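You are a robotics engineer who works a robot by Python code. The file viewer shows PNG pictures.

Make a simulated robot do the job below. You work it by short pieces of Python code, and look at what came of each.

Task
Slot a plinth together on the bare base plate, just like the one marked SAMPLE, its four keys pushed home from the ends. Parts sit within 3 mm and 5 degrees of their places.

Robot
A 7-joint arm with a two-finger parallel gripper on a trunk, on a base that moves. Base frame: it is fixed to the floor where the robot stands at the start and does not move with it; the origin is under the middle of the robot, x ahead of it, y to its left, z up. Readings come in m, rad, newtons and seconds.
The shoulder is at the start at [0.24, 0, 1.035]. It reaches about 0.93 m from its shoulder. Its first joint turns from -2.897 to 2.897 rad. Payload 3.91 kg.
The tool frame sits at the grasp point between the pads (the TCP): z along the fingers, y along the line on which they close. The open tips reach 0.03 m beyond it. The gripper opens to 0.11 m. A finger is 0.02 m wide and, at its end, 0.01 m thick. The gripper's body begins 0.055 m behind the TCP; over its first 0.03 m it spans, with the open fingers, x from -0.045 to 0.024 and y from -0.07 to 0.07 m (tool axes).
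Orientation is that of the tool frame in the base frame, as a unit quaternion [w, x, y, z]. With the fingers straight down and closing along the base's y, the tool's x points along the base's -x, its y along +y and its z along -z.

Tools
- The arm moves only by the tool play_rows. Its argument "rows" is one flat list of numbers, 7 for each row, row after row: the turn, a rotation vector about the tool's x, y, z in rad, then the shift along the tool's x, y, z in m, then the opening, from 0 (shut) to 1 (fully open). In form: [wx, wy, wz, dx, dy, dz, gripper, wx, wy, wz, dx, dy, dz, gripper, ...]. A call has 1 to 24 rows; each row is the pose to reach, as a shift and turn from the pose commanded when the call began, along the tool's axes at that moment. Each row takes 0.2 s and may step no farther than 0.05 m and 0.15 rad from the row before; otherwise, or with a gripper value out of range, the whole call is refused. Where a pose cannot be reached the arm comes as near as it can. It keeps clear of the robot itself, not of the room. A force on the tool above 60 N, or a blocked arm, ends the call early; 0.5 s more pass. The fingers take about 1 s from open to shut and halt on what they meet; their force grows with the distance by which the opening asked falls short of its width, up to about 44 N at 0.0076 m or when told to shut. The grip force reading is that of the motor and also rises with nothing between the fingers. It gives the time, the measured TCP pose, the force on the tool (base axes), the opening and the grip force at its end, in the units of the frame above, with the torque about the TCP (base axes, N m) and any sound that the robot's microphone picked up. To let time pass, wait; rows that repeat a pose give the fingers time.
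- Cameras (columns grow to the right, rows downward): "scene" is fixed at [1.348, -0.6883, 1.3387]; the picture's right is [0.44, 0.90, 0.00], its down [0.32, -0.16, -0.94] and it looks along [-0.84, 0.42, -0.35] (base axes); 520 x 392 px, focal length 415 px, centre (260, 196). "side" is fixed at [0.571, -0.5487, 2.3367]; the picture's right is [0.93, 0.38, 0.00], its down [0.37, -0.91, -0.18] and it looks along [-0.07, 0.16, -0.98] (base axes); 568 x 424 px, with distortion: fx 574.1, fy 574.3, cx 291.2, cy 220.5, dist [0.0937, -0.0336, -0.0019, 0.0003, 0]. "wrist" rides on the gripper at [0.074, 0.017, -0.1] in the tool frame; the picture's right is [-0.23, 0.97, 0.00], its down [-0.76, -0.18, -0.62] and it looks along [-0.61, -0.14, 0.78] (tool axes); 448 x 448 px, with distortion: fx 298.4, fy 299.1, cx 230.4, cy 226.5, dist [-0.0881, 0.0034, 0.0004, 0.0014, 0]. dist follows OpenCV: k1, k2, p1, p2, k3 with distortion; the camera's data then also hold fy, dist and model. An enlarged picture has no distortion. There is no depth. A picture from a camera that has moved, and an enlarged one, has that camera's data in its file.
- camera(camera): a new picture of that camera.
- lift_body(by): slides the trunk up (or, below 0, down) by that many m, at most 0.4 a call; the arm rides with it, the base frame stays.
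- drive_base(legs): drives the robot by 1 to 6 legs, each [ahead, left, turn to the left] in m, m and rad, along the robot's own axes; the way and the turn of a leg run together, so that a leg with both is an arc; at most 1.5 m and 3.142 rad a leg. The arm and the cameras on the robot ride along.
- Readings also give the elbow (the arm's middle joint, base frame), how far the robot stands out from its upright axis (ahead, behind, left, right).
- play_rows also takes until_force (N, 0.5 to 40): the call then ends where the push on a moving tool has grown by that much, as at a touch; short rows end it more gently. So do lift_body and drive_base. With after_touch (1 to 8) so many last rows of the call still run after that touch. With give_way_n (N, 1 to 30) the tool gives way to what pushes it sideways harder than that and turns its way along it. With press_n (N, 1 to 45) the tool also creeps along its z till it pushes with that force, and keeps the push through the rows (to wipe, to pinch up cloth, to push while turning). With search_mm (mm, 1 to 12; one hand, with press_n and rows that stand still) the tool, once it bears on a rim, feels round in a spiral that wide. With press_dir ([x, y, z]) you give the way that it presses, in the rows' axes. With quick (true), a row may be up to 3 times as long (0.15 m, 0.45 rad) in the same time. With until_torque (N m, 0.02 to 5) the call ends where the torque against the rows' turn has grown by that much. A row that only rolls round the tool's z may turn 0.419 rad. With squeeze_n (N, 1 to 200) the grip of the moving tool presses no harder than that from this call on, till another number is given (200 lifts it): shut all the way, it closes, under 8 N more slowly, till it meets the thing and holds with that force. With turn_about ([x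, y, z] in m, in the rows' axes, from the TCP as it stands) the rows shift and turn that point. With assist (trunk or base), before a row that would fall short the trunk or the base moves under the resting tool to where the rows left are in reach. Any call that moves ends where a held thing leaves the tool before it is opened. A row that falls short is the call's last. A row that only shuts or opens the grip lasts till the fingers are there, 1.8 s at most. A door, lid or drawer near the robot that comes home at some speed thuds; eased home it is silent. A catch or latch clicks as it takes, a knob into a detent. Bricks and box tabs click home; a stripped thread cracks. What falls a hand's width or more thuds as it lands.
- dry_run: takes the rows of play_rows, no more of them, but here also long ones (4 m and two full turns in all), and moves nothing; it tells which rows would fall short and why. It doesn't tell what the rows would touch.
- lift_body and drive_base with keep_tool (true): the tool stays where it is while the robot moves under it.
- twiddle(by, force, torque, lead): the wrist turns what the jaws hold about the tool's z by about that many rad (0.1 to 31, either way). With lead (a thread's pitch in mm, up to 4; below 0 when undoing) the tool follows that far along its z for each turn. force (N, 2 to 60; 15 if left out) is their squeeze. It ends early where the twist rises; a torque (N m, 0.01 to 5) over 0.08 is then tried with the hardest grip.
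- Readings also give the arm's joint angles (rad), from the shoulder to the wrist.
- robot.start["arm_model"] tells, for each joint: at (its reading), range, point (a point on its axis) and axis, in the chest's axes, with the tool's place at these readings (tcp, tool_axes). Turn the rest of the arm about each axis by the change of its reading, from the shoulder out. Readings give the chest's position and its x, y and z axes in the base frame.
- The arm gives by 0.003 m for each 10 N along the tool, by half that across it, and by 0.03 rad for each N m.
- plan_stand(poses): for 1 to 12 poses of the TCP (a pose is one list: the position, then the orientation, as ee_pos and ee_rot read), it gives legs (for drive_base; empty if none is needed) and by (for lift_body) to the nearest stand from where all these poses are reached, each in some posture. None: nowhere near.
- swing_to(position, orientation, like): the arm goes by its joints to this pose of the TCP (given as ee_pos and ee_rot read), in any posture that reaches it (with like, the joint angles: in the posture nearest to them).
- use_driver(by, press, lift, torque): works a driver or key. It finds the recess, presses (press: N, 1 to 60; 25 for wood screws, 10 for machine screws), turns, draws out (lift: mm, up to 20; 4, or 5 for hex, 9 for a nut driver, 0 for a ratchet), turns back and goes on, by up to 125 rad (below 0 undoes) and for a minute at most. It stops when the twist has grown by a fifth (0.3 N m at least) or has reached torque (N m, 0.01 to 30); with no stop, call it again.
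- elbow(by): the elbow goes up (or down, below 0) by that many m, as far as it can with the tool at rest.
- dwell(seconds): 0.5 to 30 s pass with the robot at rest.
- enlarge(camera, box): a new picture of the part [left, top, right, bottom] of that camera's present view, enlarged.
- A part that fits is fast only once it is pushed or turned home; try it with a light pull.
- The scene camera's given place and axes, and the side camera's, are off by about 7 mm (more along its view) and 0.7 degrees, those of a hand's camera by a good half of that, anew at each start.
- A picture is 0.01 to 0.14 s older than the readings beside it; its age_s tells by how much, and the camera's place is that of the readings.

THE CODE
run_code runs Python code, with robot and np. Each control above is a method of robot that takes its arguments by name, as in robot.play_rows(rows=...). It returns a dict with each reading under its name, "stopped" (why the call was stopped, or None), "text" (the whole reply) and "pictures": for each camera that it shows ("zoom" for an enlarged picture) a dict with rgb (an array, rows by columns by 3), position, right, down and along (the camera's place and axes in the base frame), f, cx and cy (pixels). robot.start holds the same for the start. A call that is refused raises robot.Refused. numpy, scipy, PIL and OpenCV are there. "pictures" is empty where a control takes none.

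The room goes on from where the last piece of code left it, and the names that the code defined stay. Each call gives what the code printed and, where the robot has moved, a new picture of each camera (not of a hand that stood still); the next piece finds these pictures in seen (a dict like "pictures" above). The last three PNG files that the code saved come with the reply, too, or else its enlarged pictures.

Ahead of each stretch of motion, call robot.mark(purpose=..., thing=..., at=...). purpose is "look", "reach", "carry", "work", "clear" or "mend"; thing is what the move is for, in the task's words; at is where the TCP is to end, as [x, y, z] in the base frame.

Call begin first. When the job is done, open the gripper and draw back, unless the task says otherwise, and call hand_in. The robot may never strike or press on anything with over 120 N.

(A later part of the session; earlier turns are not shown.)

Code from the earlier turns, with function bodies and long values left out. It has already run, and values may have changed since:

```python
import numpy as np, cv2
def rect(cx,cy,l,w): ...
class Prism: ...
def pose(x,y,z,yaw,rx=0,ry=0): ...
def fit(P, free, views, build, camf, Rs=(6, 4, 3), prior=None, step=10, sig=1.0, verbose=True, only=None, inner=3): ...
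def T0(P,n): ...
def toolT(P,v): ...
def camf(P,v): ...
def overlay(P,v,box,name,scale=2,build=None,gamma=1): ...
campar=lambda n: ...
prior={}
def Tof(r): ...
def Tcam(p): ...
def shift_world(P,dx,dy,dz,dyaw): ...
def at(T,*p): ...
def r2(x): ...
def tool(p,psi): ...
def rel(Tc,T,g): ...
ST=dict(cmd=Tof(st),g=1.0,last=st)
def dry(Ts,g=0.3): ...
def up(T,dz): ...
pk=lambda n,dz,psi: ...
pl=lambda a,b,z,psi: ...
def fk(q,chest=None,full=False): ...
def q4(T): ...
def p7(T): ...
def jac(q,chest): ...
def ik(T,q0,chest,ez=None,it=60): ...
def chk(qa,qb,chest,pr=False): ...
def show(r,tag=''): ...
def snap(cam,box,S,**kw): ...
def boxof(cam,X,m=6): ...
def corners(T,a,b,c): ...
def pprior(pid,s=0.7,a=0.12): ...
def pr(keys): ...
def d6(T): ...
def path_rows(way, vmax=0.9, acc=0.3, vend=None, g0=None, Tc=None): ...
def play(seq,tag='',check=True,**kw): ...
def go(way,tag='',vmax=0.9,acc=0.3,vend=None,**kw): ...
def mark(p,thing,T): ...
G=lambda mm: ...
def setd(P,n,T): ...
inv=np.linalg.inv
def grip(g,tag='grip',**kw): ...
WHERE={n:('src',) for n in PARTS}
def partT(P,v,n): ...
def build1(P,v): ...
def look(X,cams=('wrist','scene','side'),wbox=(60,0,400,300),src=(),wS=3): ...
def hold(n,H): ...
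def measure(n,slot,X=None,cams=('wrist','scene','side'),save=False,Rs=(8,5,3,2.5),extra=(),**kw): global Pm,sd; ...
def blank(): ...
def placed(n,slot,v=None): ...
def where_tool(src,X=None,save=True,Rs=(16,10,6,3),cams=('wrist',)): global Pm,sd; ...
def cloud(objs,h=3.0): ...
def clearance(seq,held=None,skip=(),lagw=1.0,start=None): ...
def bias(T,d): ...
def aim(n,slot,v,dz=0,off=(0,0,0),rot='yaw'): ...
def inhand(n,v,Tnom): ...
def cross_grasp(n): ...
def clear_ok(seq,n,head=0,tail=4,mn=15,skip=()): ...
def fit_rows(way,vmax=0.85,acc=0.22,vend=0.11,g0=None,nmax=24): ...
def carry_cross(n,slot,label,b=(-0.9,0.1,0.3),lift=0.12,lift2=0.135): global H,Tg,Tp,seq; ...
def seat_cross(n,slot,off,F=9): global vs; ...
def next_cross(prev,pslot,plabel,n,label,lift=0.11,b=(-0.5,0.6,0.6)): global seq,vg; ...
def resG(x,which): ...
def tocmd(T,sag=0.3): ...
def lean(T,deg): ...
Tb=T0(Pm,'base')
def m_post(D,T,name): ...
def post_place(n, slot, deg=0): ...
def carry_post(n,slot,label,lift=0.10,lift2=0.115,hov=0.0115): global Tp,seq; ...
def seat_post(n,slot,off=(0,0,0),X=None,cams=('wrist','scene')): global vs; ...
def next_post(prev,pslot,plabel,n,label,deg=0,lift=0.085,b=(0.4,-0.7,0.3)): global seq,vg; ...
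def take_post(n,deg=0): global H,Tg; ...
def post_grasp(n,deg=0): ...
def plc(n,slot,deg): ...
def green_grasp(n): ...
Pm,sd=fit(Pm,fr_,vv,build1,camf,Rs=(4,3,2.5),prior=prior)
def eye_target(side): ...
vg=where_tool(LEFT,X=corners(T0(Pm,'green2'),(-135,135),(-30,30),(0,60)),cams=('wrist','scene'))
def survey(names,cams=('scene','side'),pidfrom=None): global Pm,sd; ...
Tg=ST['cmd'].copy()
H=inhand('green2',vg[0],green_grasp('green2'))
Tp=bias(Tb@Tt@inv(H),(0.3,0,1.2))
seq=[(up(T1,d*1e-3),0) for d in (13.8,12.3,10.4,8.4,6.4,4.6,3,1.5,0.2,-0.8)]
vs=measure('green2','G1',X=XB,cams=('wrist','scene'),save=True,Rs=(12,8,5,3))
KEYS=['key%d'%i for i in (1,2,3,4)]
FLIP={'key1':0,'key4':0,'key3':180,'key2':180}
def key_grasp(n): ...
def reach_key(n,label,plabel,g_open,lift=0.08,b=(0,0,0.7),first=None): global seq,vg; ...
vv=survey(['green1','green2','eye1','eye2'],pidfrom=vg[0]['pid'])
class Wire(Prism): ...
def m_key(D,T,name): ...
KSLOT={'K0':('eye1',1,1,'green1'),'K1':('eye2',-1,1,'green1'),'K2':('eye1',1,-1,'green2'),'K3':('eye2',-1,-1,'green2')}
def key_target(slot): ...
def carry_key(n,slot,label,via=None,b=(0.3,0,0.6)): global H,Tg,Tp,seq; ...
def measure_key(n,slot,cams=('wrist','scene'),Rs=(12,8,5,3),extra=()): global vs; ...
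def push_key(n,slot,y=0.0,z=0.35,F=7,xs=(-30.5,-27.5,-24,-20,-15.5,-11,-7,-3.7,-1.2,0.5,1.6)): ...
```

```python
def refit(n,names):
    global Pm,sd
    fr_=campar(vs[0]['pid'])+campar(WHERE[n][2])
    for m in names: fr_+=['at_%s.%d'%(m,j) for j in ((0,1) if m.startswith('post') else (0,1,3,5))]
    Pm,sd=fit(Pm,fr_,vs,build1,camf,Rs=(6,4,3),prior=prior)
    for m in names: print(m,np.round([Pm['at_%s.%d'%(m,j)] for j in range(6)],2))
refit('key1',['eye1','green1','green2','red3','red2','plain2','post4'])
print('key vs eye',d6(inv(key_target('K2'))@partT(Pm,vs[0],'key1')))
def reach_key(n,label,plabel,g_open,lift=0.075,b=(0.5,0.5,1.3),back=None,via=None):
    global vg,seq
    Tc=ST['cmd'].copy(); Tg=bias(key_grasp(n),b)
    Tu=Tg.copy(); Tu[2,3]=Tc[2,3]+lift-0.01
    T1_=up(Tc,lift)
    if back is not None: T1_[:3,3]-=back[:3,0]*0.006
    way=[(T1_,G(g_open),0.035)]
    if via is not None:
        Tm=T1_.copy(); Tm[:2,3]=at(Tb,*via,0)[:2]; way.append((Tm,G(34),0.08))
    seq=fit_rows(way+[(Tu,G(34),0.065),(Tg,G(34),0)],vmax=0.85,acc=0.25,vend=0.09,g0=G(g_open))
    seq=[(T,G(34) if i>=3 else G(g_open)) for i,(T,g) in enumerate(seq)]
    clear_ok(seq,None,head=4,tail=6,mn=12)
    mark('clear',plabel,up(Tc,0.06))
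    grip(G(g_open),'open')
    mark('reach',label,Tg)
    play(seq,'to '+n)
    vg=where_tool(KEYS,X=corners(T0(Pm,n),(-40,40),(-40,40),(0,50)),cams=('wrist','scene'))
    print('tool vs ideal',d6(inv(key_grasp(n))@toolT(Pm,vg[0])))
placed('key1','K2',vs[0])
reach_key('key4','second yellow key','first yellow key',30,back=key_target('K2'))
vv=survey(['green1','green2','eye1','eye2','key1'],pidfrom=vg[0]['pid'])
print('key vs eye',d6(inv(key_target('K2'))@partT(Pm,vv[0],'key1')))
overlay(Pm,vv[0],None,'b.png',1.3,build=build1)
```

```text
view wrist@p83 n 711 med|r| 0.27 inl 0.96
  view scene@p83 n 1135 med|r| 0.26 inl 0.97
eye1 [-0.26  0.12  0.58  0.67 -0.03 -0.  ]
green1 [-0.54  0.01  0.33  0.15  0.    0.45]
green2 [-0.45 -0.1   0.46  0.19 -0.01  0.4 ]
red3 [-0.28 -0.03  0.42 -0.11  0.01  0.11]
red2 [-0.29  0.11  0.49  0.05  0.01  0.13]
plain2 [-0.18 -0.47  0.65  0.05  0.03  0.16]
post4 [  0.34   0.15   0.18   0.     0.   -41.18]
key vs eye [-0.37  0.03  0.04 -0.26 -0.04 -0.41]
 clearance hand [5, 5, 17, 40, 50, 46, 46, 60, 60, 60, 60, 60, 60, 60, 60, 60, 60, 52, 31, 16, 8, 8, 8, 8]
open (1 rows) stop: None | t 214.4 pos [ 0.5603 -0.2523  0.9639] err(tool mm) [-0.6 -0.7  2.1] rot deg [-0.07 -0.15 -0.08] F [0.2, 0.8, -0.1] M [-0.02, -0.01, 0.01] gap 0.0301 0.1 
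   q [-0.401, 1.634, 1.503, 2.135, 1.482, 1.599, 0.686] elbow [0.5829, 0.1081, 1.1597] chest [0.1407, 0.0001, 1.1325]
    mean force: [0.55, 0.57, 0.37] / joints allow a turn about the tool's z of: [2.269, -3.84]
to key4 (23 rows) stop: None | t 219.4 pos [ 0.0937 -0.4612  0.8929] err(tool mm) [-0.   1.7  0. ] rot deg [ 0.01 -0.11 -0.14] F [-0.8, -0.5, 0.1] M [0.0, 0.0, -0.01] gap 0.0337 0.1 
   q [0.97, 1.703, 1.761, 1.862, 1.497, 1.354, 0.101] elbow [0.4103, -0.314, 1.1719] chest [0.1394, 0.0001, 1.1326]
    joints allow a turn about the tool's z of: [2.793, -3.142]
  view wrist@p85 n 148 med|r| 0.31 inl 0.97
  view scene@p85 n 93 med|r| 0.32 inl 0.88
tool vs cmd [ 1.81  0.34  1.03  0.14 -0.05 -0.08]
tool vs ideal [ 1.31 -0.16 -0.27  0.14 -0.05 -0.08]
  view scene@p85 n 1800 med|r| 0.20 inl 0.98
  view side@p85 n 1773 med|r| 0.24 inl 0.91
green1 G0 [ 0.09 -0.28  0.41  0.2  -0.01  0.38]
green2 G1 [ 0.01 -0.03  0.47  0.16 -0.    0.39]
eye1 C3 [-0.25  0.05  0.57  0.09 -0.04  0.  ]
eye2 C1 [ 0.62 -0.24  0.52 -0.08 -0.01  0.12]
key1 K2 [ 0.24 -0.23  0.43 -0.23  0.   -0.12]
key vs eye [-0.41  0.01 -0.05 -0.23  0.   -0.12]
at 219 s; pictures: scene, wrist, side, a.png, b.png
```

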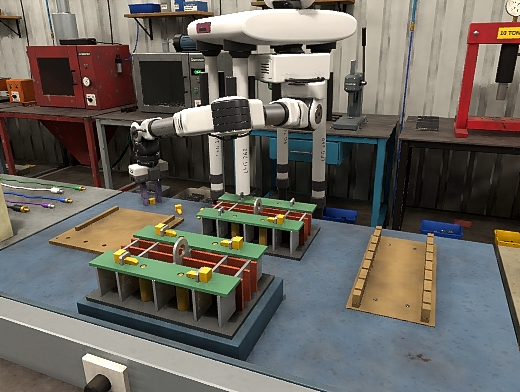

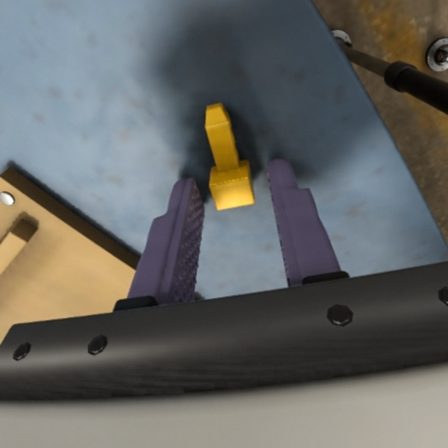

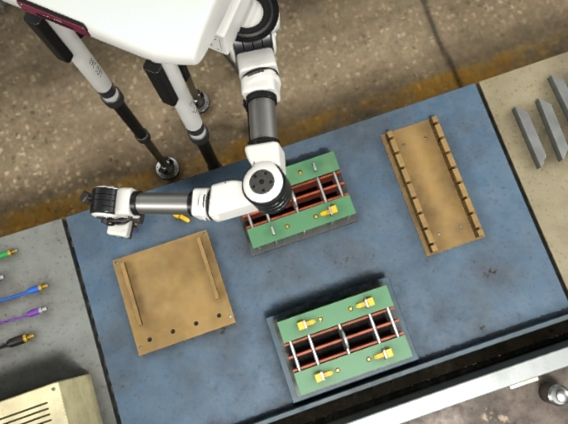

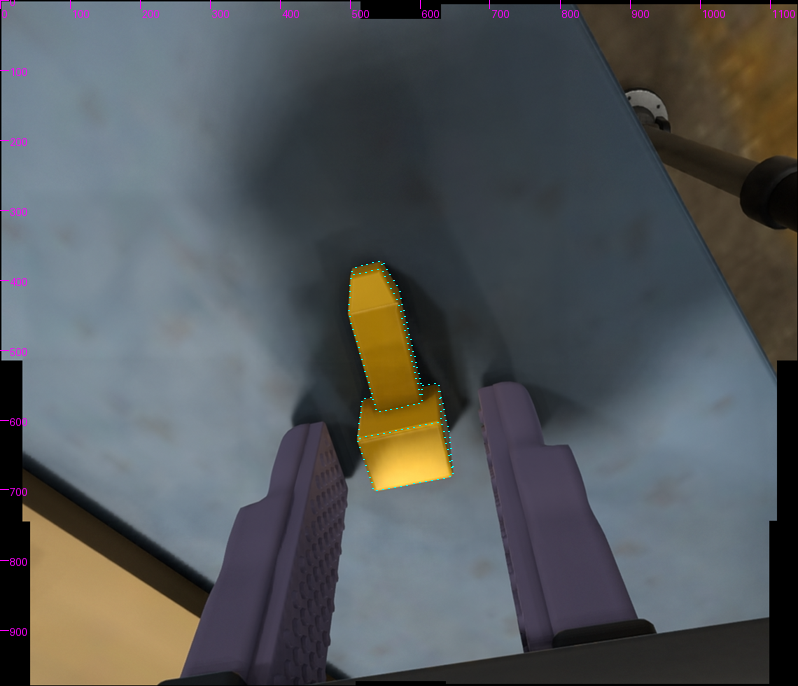

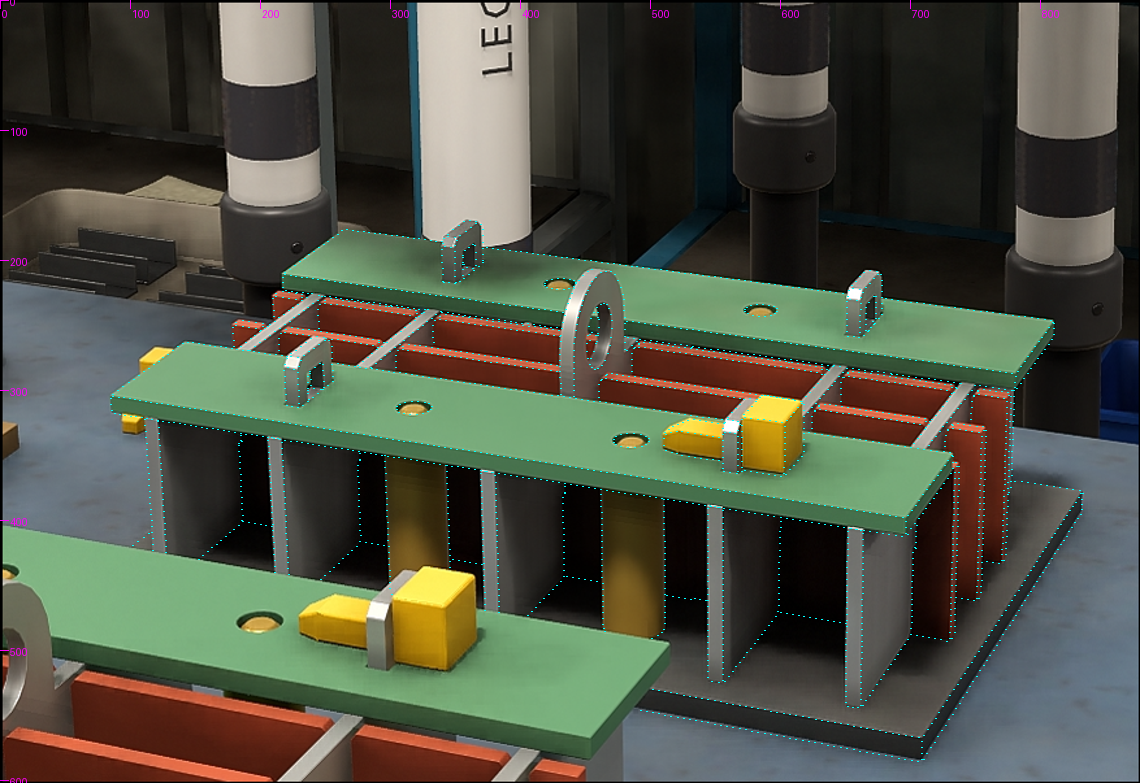

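```python
carry_key('key4','K0','second yellow key',via=(-40,45),b=(0.5,-0.3,0.8))
e=measure_key('key4','K0')
```

```text
grip (1 rows) stop: None | t 220.2 pos [ 0.0936 -0.4614  0.8928] err(tool mm) [0.1 1.6 0.1] rot deg [ 0.01 -0.11 -0.26] F [0.2, 0.3, 0.2] M [0.02, 0.04, 0.0] gap 0.0168 43.9 
   q [0.97, 1.703, 1.761, 1.862, 1.499, 1.354, 0.101] elbow [0.4103, -0.314, 1.1719] chest [0.1394, 0.0001, 1.1326]
    mean force: [0.13, -0.02, 0.06] / joints allow a turn about the tool's z of: [2.793, -3.142]
 clearance part [60, 60, 60, 60, 60, 60, 60, 60, 60, 60, 58, 51, 41, 41, 43, 43, 41, 38, 28, 14, 5, 5, 3, 3]
 clearance hand [60, 60, 60, 60, 60, 60, 60, 60, 60, 60, 60, 50, 45, 44, 40, 40, 45, 43, 42, 33, 20, 12, 7, 7]
carry key4 (23 rows) stop: None | t 225.2 pos [ 0.505  -0.1395  0.9685] err(tool mm) [0.9 0.7 0.2] rot deg [-0.12  0.32  0.24] F [0.0, -0.1, -1.3] M [-0.02, 0.02, 0.03] gap 0.0168 43.9 
   q [-0.75, 1.571, 1.435, 2.471, 1.459, 1.653, 0.702] elbow [0.5242, 0.2158, 1.1392] chest [0.1395, -0.0003, 1.1343]
    joints allow a turn about the tool's z of: [2.269, -3.84]
  view wrist@p87 n 732 med|r| 0.39 inl 0.98
  view scene@p87 n 876 med|r| 0.23 inl 0.96
tool vs cmd [ 0.74 -0.41  1.13 -0.14  0.31  0.22]  in hand [-0.07  0.03  0.13 -0.11 -0.04 -0.06]
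part vs slot [-32.    -0.36   2.1   -0.25  -0.36  -0.27]
key vs eye [-32.64   0.01   1.66  -0.25  -0.36  -0.27]
at 225 s; pictures: scene, wrist, side, a.png, b.png
```

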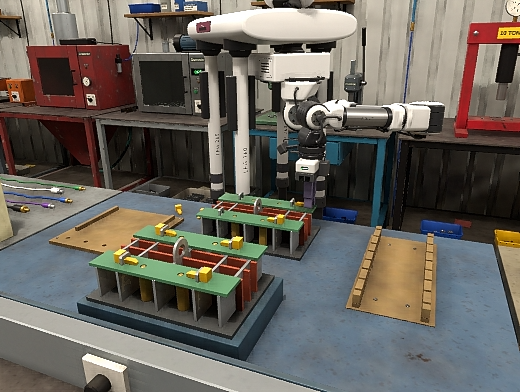

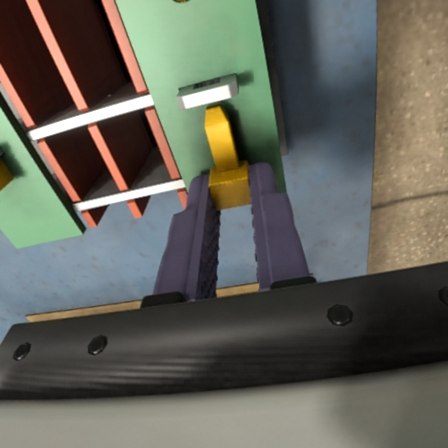

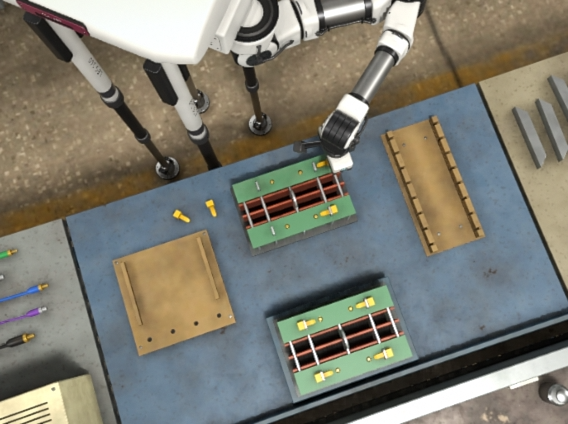

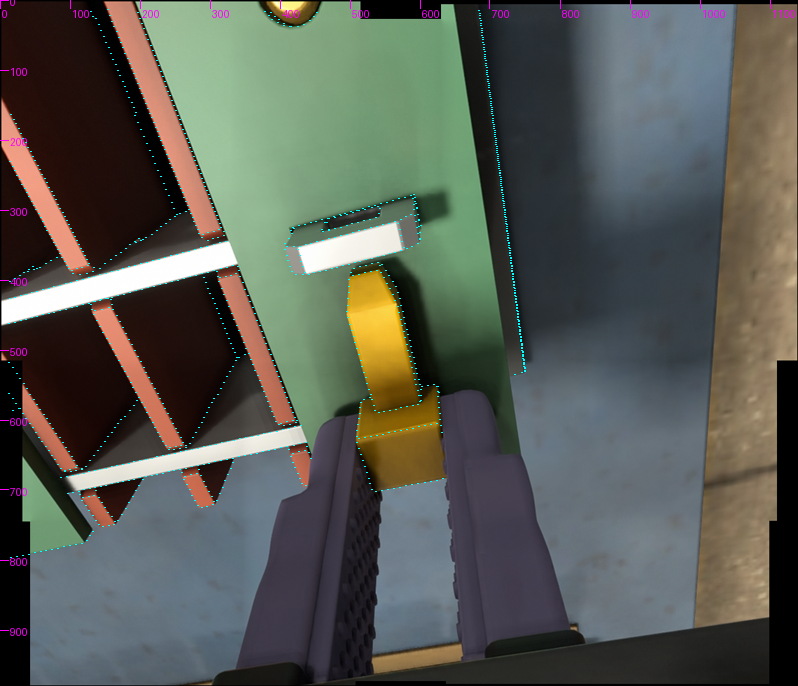

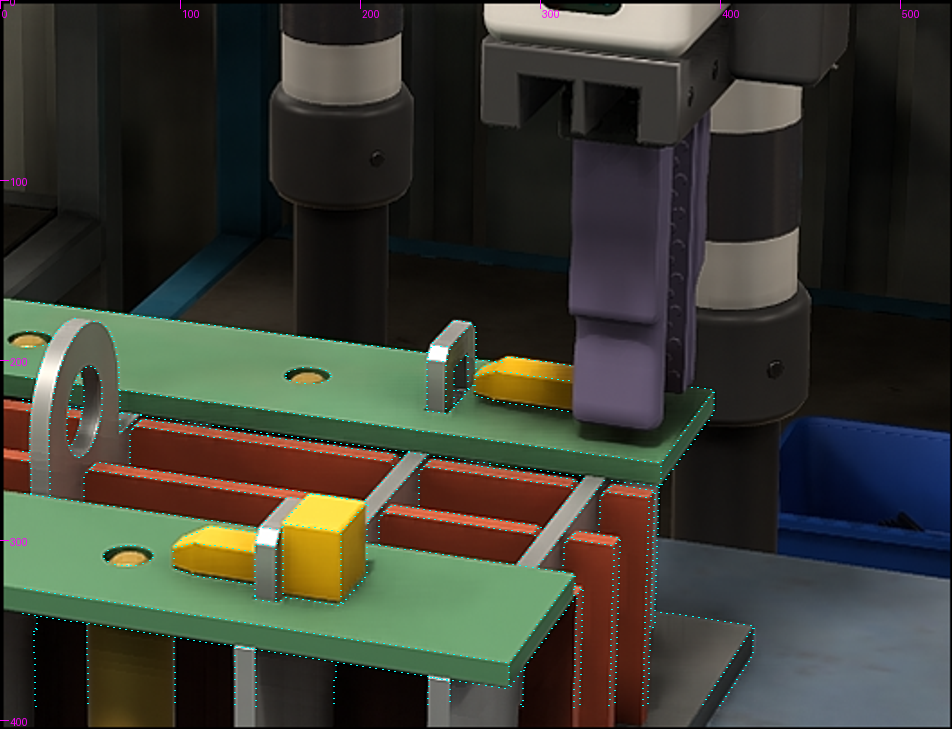

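```python
e=push_key('key4','K0',y=0.0,z=0.4,xs=(-30.5,-27.5,-24,-20,-15.5,-11,-7,-3.7,-1.2,0.4,1.3))
```

```text
push key4 (11 rows) stop: None | t 227.7 pos [ 0.4799 -0.1614  0.966 ] err(tool mm) [0.3 0.7 1.5] rot deg [0.17 0.19 0.13] F [2.7, 1.3, -0.6] M [0.05, -0.09, 0.03] gap 0.0168 44.2 
   q [-0.661, 1.578, 1.429, 2.505, 1.45, 1.648, 0.576] elbow [0.5466, 0.1946, 1.1422] chest [0.1402, 0.0003, 1.1326]
    joints allow a turn about the tool's z of: [2.443, -3.665]
  view wrist@p88 n 836 med|r| 0.55 inl 0.92
  view scene@p88 n 838 med|r| 0.28 inl 0.91
tool vs cmd [-0.92  0.28  1.39 -0.06  0.53  0.28]  in hand [-0.14  0.05  0.06 -0.08  0.11 -0.04]
part vs slot [ 0.34 -0.99  0.54 -0.14 -0.42 -0.32]
key vs eye [-0.31 -0.62  0.11 -0.14 -0.42 -0.32]
at 228 s; pictures: scene, wrist, side, a.png, b.png
```

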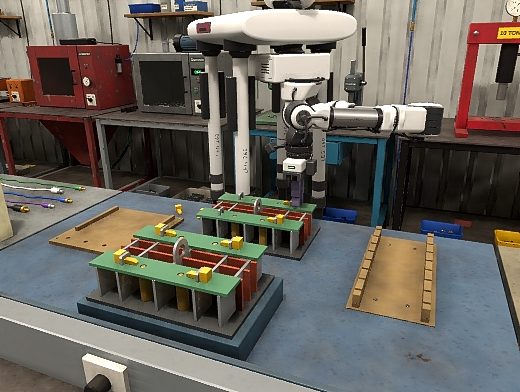

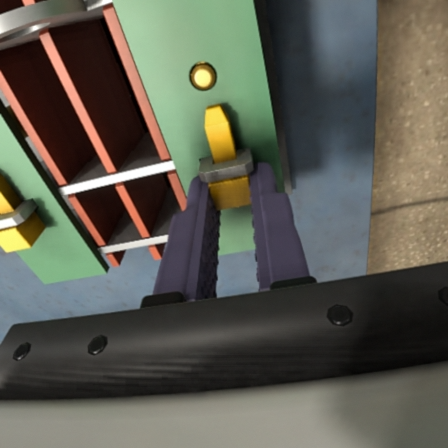

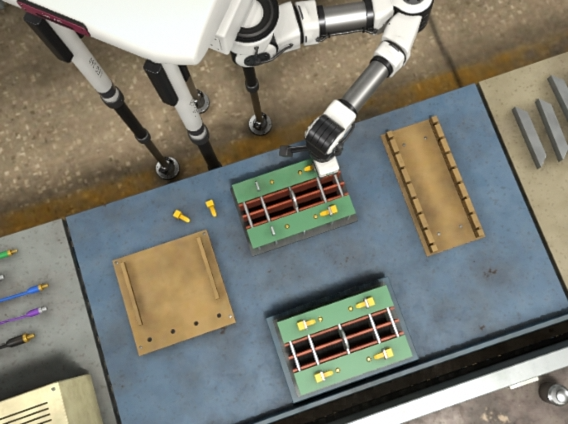

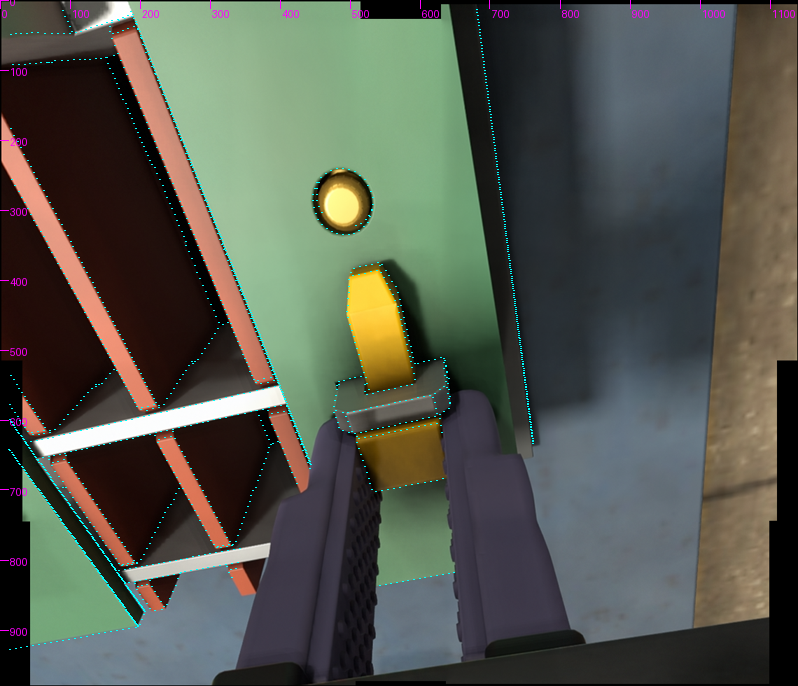

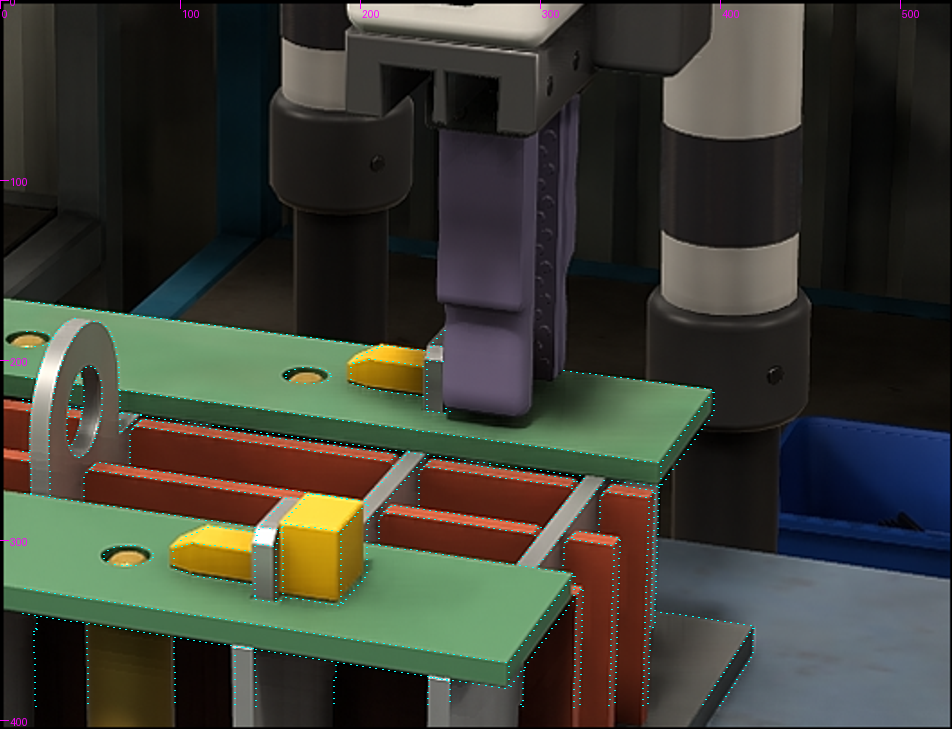

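```python
placed('key4','K0',vs[0])
reach_key('key3','third yellow key','second yellow key',30,back=key_target('K0'),via=(-20,35),b=(0.3,0.5,1.3))
vv=survey(['green1','green2','eye1','eye2','key1','key4'],pidfrom=vg[0]['pid'])
for n,s_ in (('key1','K2'),('key4','K0')): print(n,'vs eye',d6(inv(key_target(s_))@partT(Pm,vv[0],n)))
overlay(Pm,vv[0],None,'b.png',1.3,build=build1)
```

```text
clearance hand [5, 6, 18, 42, 54, 51, 51, 60, 60, 60, 60, 60, 60, 60, 60, 52, 31, 16, 8, 8, 8, 8]
open (1 rows) stop: None | t 228.4 pos [ 0.4784 -0.1616  0.9669] err(tool mm) [1.5 1.5 0.6] rot deg [0.07 0.15 0.13] F [-0.2, -0.6, -0.3] M [-0.02, 0.0, 0.0] gap 0.0298 0.1 
   q [-0.658, 1.58, 1.429, 2.506, 1.45, 1.646, 0.574] elbow [0.5465, 0.1934, 1.1399] chest [0.14, 0.0002, 1.1327]
    mean force: [1.21, 0.75, 0.14] / joints allow a turn about the tool's z of: [2.443, -3.665]
to key3 (21 rows) stop: None | t 232.9 pos [ 0.1782 -0.4054  0.8913] err(tool mm) [ 0.9 -1.   1.6] rot deg [ 0.    0.   -0.18] F [-0.5, 0.1, 0.6] M [0.0, -0.01, -0.02] gap 0.0336 0.1 
   q [0.674, 1.655, 1.73, 2.128, 1.583, 1.393, 0.475] elbow [0.5002, -0.2495, 1.16] chest [0.1401, -0.0, 1.1354]
    joints allow a turn about the tool's z of: [2.443, -3.491]
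  view wrist@p90 n 127 med|r| 0.42 inl 0.96
  view scene@p90 n 270 med|r| 0.22 inl 0.97
tool vs cmd [ 2.11 -0.55  2.09  0.02  0.07 -0.24]
tool vs ideal [ 1.81 -1.05  0.79  0.02  0.07 -0.24]
  view scene@p90 n 1840 med|r| 0.20 inl 0.97
  view side@p90 n 1457 med|r| 0.35 inl 0.84
green1 G0 [ 0.07 -0.3   0.43  0.19 -0.01  0.38]
green2 G1 [-0.02 -0.03  0.48  0.16 -0.    0.4 ]
eye1 C3 [-0.32 -0.04  0.51  0.04 -0.04  0.03]
eye2 C1 [ 0.64 -0.25  0.51 -0.04 -0.01  0.15]
key1 K2 [ 0.26 -0.22  0.42 -0.21 -0.03 -0.09]
key4 K0 [ 0.21 -0.31  0.59 -0.11 -0.09  0.14]
key1 vs eye [-0.39  0.09 -0.05 -0.21 -0.03 -0.12]
key4 vs eye [-0.51  0.13  0.15 -0.11 -0.09  0.11]
at 233 s; pictures: scene, wrist, side, a.png, b.png
```

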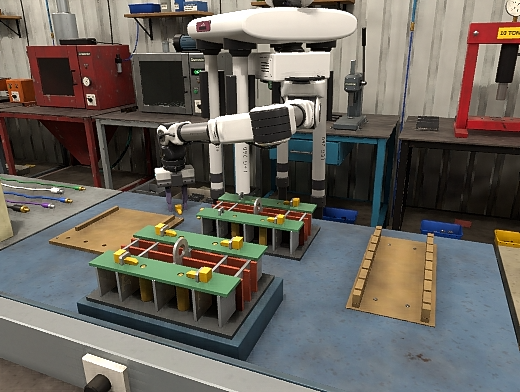

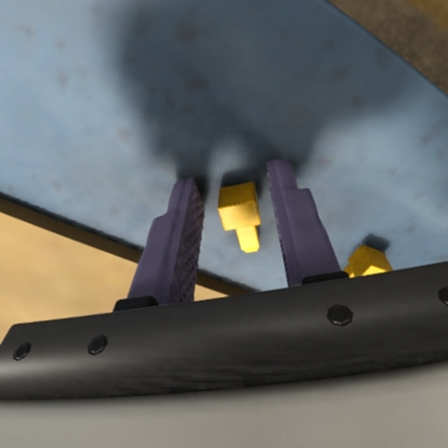

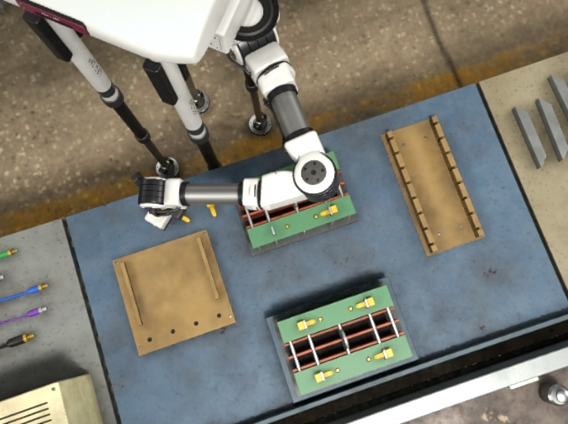

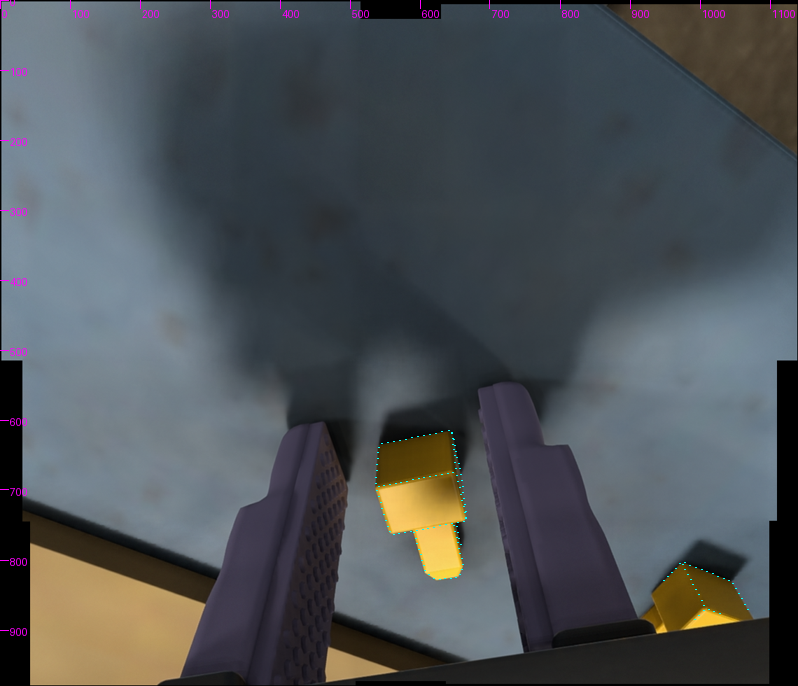

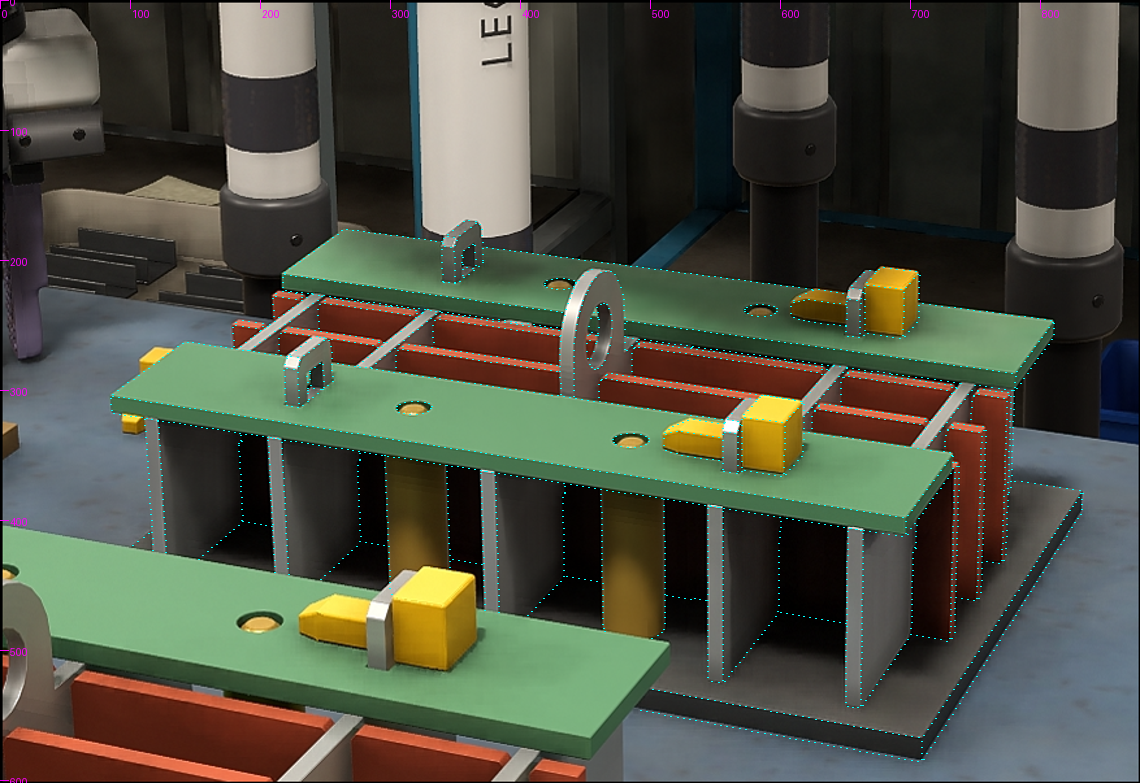

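```python
carry_key('key3','K3','third yellow key',b=(0.6,-0.3,0.9))
e=measure_key('key3','K3')
```

```text
grip (1 rows) stop: None | t 233.7 pos [ 0.1781 -0.4055  0.8914] err(tool mm) [ 1.  -1.1  1.5] rot deg [ 0.    0.   -0.18] F [0.6, 0.1, -0.5] M [0.0, 0.02, 0.03] gap 0.0168 44.5 
   q [0.674, 1.655, 1.73, 2.129, 1.583, 1.391, 0.475] elbow [0.5002, -0.2495, 1.16] chest [0.1401, -0.0, 1.1354]
    mean force: [0.05, 0.09, 0.03] / joints allow a turn about the tool's z of: [2.443, -3.491]
 clearance part [56, 56, 57, 60, 60, 60, 60, 60, 45, 37, 37, 32, 24, 14, 5, 4, 3, 3]
 clearance hand [58, 60, 60, 60, 60, 60, 60, 60, 60, 51, 42, 39, 36, 29, 18, 10, 6, 6]
carry key3 (17 rows) stop: None | t 237.6 pos [ 0.3998 -0.3928  0.9677] err(tool mm) [0.2 0.1 0.1] rot deg [0.11 0.04 0.02] F [0.1, 0.0, -1.3] M [0.02, 0.02, -0.01] gap 0.0168 44.2 
   q [0.138, 1.759, 1.58, 2.08, 1.41, 1.471, 0.213] elbow [0.5843, -0.0837, 1.1997] chest [0.1404, -0.0004, 1.1343]
    joints allow a turn about the tool's z of: [2.793, -3.316]
  view wrist@p92 n 735 med|r| 0.42 inl 0.94
  view scene@p92 n 817 med|r| 0.22 inl 0.98
tool vs cmd [ 0.91 -0.14  0.78  0.04  0.    0.1 ]  in hand [ 0.23 -0.02 -0.22  0.13 -0.1   0.03]
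part vs slot [-32.54  -0.69   2.17   0.09  -0.1    0.08]
key vs eye [-33.09   0.09   1.7    0.09  -0.1   -0.07]
at 238 s; pictures: scene, wrist, side, a.png, b.png
```

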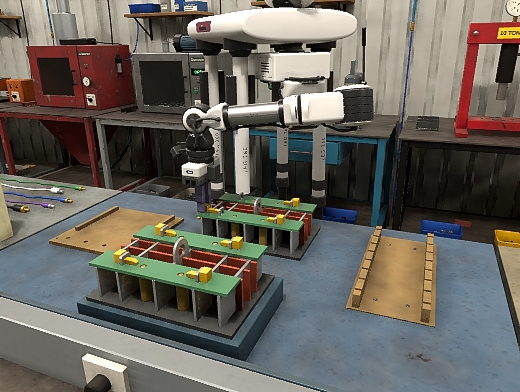

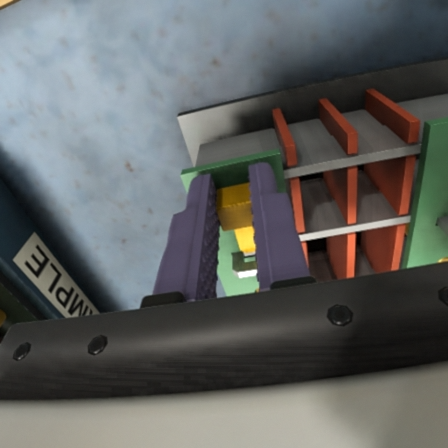

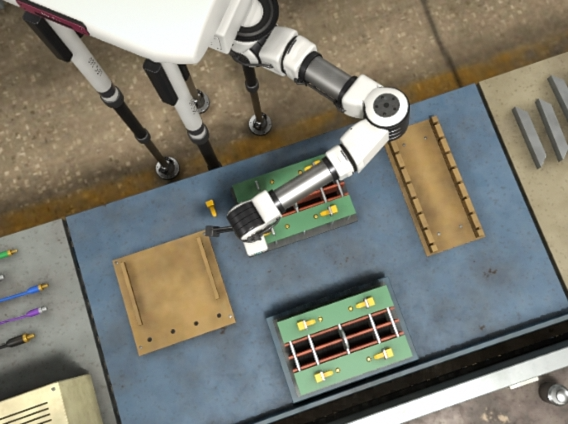

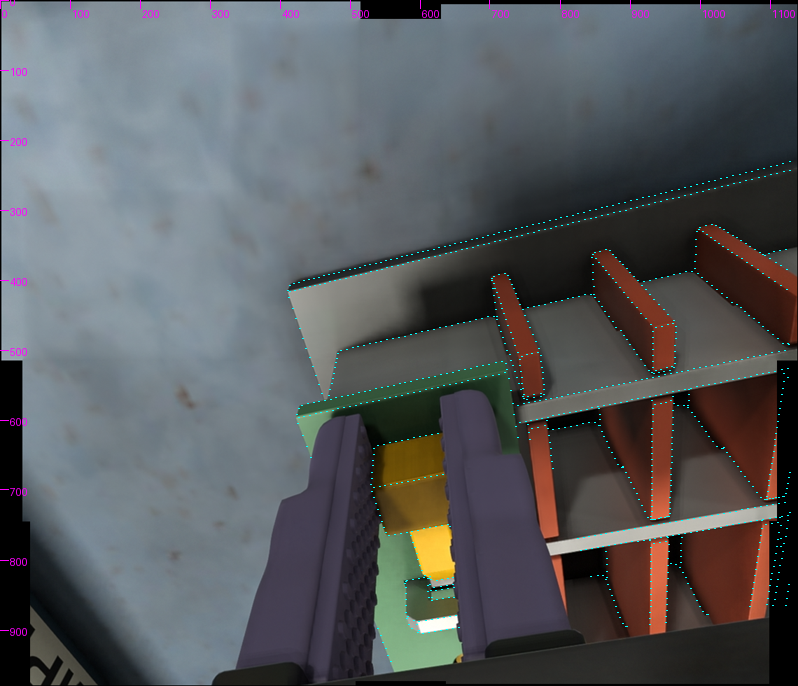

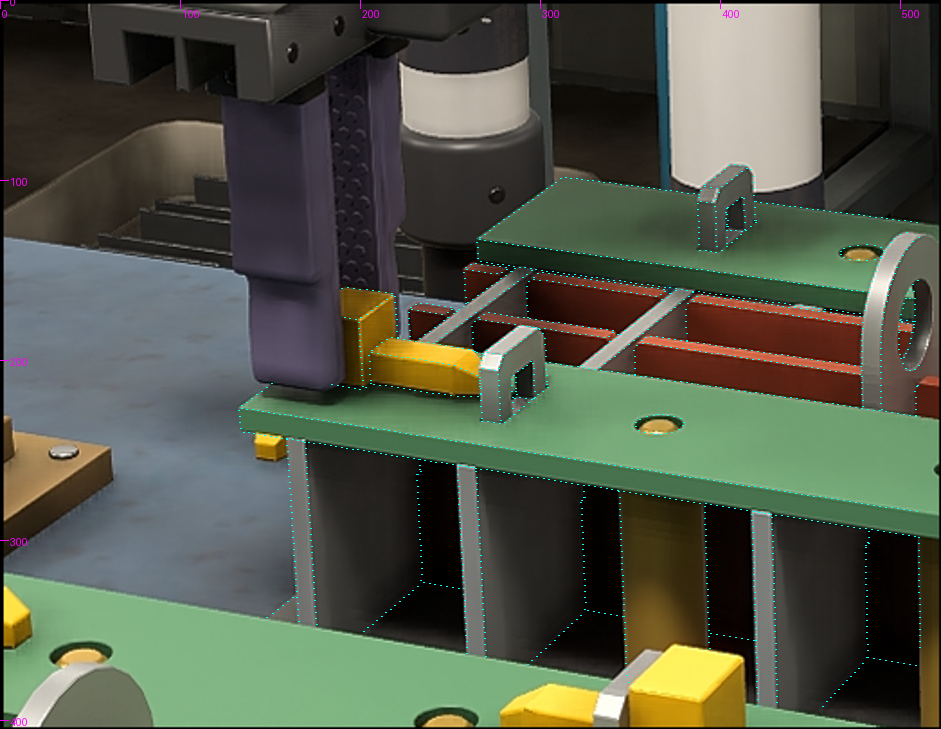

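```python
e=push_key('key3','K3',y=0.05,z=0.4,xs=(-31,-28,-24.3,-20,-15.5,-11,-7,-3.7,-1.2,0.4,1.2))
```

```text
push key3 (11 rows) stop: None | t 239.9 pos [ 0.4243 -0.3705  0.9663] err(tool mm) [1.4 0.8 0.2] rot deg [0.07 0.15 0.13] F [-1.4, -1.4, 0.2] M [0.01, 0.0, -0.02] gap 0.0168 44.2 
   q [0.044, 1.756, 1.576, 2.115, 1.415, 1.468, 0.272] elbow [0.5889, -0.0523, 1.2016] chest [0.1403, -0.0005, 1.1344]
    joints allow a turn about the tool's z of: [2.618, -3.316]
  view wrist@p93 n 835 med|r| 0.51 inl 0.89
  view scene@p93 n 729 med|r| 0.28 inl 0.98
tool vs cmd [1.59 0.58 1.42 0.06 0.21 0.15]  in hand [ 0.19  0.13 -0.04  0.16 -0.11 -0.06]
part vs slot [ 0.92  0.2   0.36  0.1   0.1  -0.06]
key vs eye [ 0.37  0.9  -0.11  0.1   0.1  -0.2 ]
at 240 s; pictures: scene, wrist, side, a.png, b.png
```

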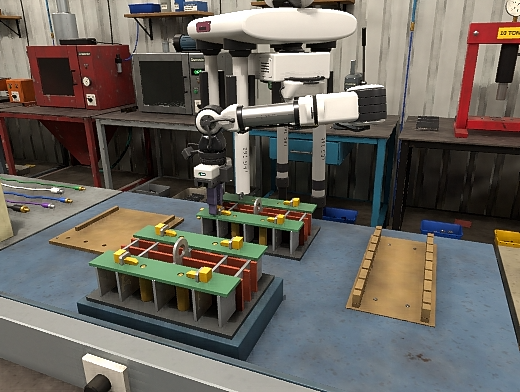

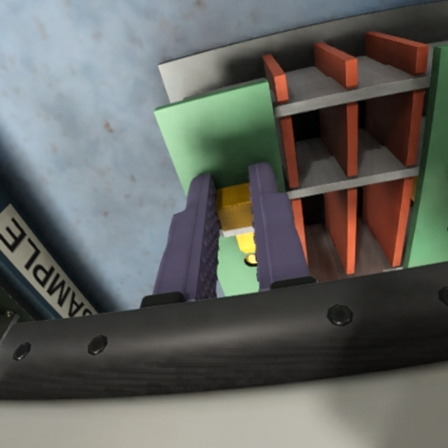

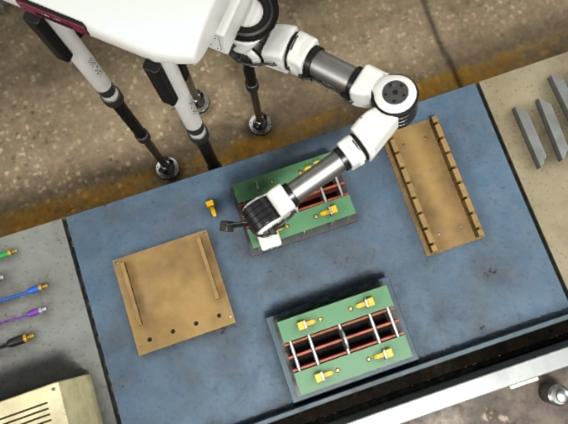

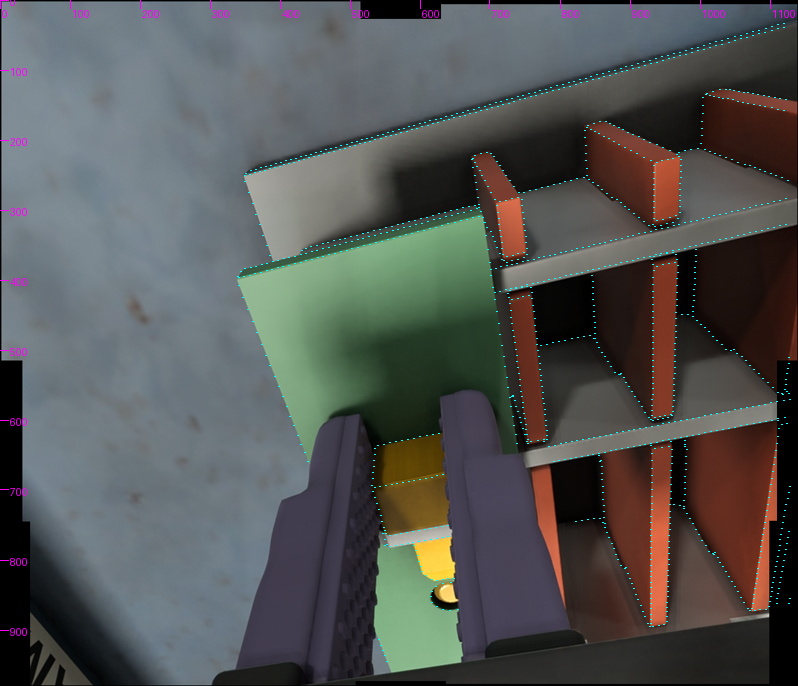

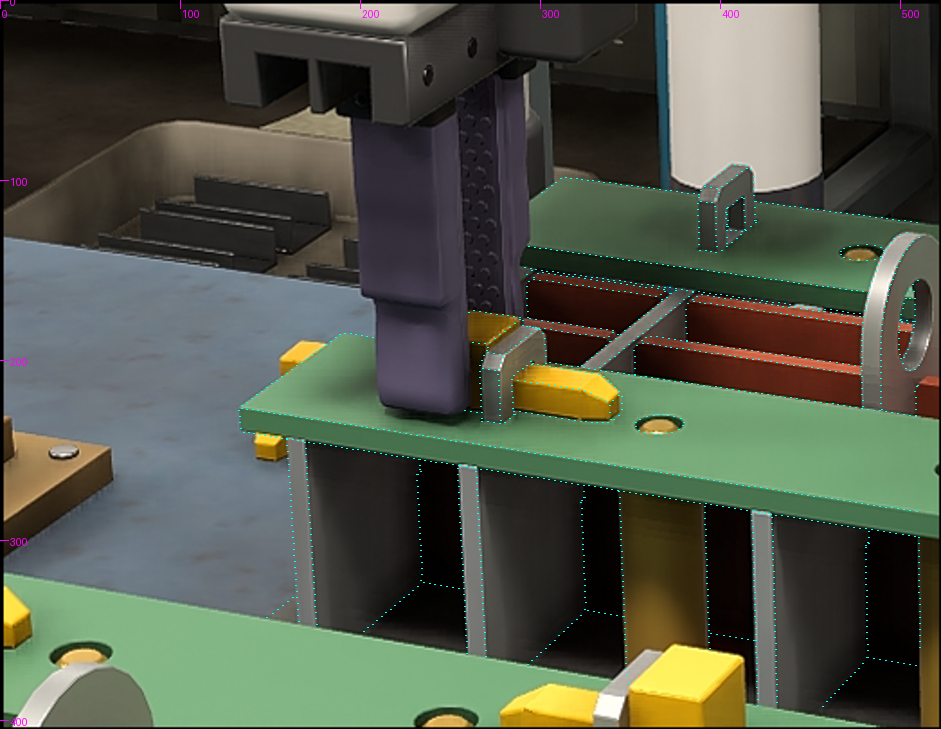

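```python
placed('key3','K3',vs[0])
reach_key('key2','fourth yellow key','third yellow key',30,back=key_target('K3'),lift=0.065,b=(1.0,-0.3,1.6))
vv=survey(['green1','green2','eye1','eye2','key1','key4','key3'],pidfrom=vg[0]['pid'])
for n,s_ in (('key1','K2'),('key4','K0'),('key3','K3')): print(n,'vs eye',d6(inv(key_target(s_))@partT(Pm,vv[0],n)))
overlay(Pm,vv[0],None,'b.png',1.3,build=build1)
```

```text
clearance hand [5, 6, 16, 36, 47, 51, 56, 60, 60, 60, 60, 60, 60, 59, 57, 52, 44, 42, 31, 16, 8, 8, 8, 8]
open (1 rows) stop: None | t 240.9 pos [ 0.4252 -0.3695  0.9665] err(tool mm) [ 0.1  1.  -0. ] rot deg [-0.04  0.11  0.02] F [-0.4, 0.1, 0.0] M [-0.01, -0.02, 0.0] gap 0.0299 0.1 
   q [0.042, 1.756, 1.576, 2.117, 1.415, 1.47, 0.272] elbow [0.5928, -0.049, 1.2012] chest [0.1404, -0.0004, 1.1343]
    mean force: [-0.54, -0.79, -0.1] / joints allow a turn about the tool's z of: [2.618, -3.316]
to key2 (23 rows) stop: None | t 245.8 pos [ 0.2475 -0.3423  0.8924] err(tool mm) [1.5 0.5 0.8] rot deg [-0.06  0.15  0.2 ] F [-0.7, -0.1, 0.1] M [0.04, -0.03, 0.02] gap 0.0338 0.0 
   q [0.387, 1.604, 1.7, 2.34, 1.634, 1.457, 1.199] elbow [0.5584, -0.165, 1.1454] chest [0.1401, 0.0013, 1.133]
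    joints allow a turn about the tool's z of: [1.745, -4.189]
  view wrist@p95 n 167 med|r| 0.36 inl 0.94
  view scene@p95 n 585 med|r| 0.27 inl 0.98
tool vs cmd [ 2.13 -0.51  0.71 -0.19  0.16  0.21]
tool vs ideal [ 1.13 -0.21 -0.89 -0.19  0.16  0.21]
  view scene@p95 n 1876 med|r| 0.22 inl 0.97
  view side@p95 n 1978 med|r| 0.27 inl 0.90
green1 G0 [-0.09 -0.24  0.38  0.19 -0.01  0.34]
green2 G1 [ 0.01 -0.03  0.48  0.16 -0.    0.4 ]
eye1 C3 [-0.27  0.04  0.58  0.07 -0.02 -0.  ]
eye2 C1 [ 0.5  -0.16  0.51 -0.07  0.03  0.26]
key1 K2 [ 0.24 -0.22  0.43 -0.21  0.   -0.08]
key4 K0 [ 0.11 -0.13  0.66 -0.14 -0.04  0.17]
key3 K3 [ 0.53  0.06  0.31  0.27 -0.    0.13]
key1 vs eye [-0.4   0.01 -0.05 -0.21  0.   -0.07]
key4 vs eye [-0.52  0.24  0.27 -0.14 -0.04  0.17]
key3 vs eye [-0.26  0.66 -0.16  0.27 -0.   -0.13]
at 246 s; pictures: scene, wrist, side, a.png, b.png
```

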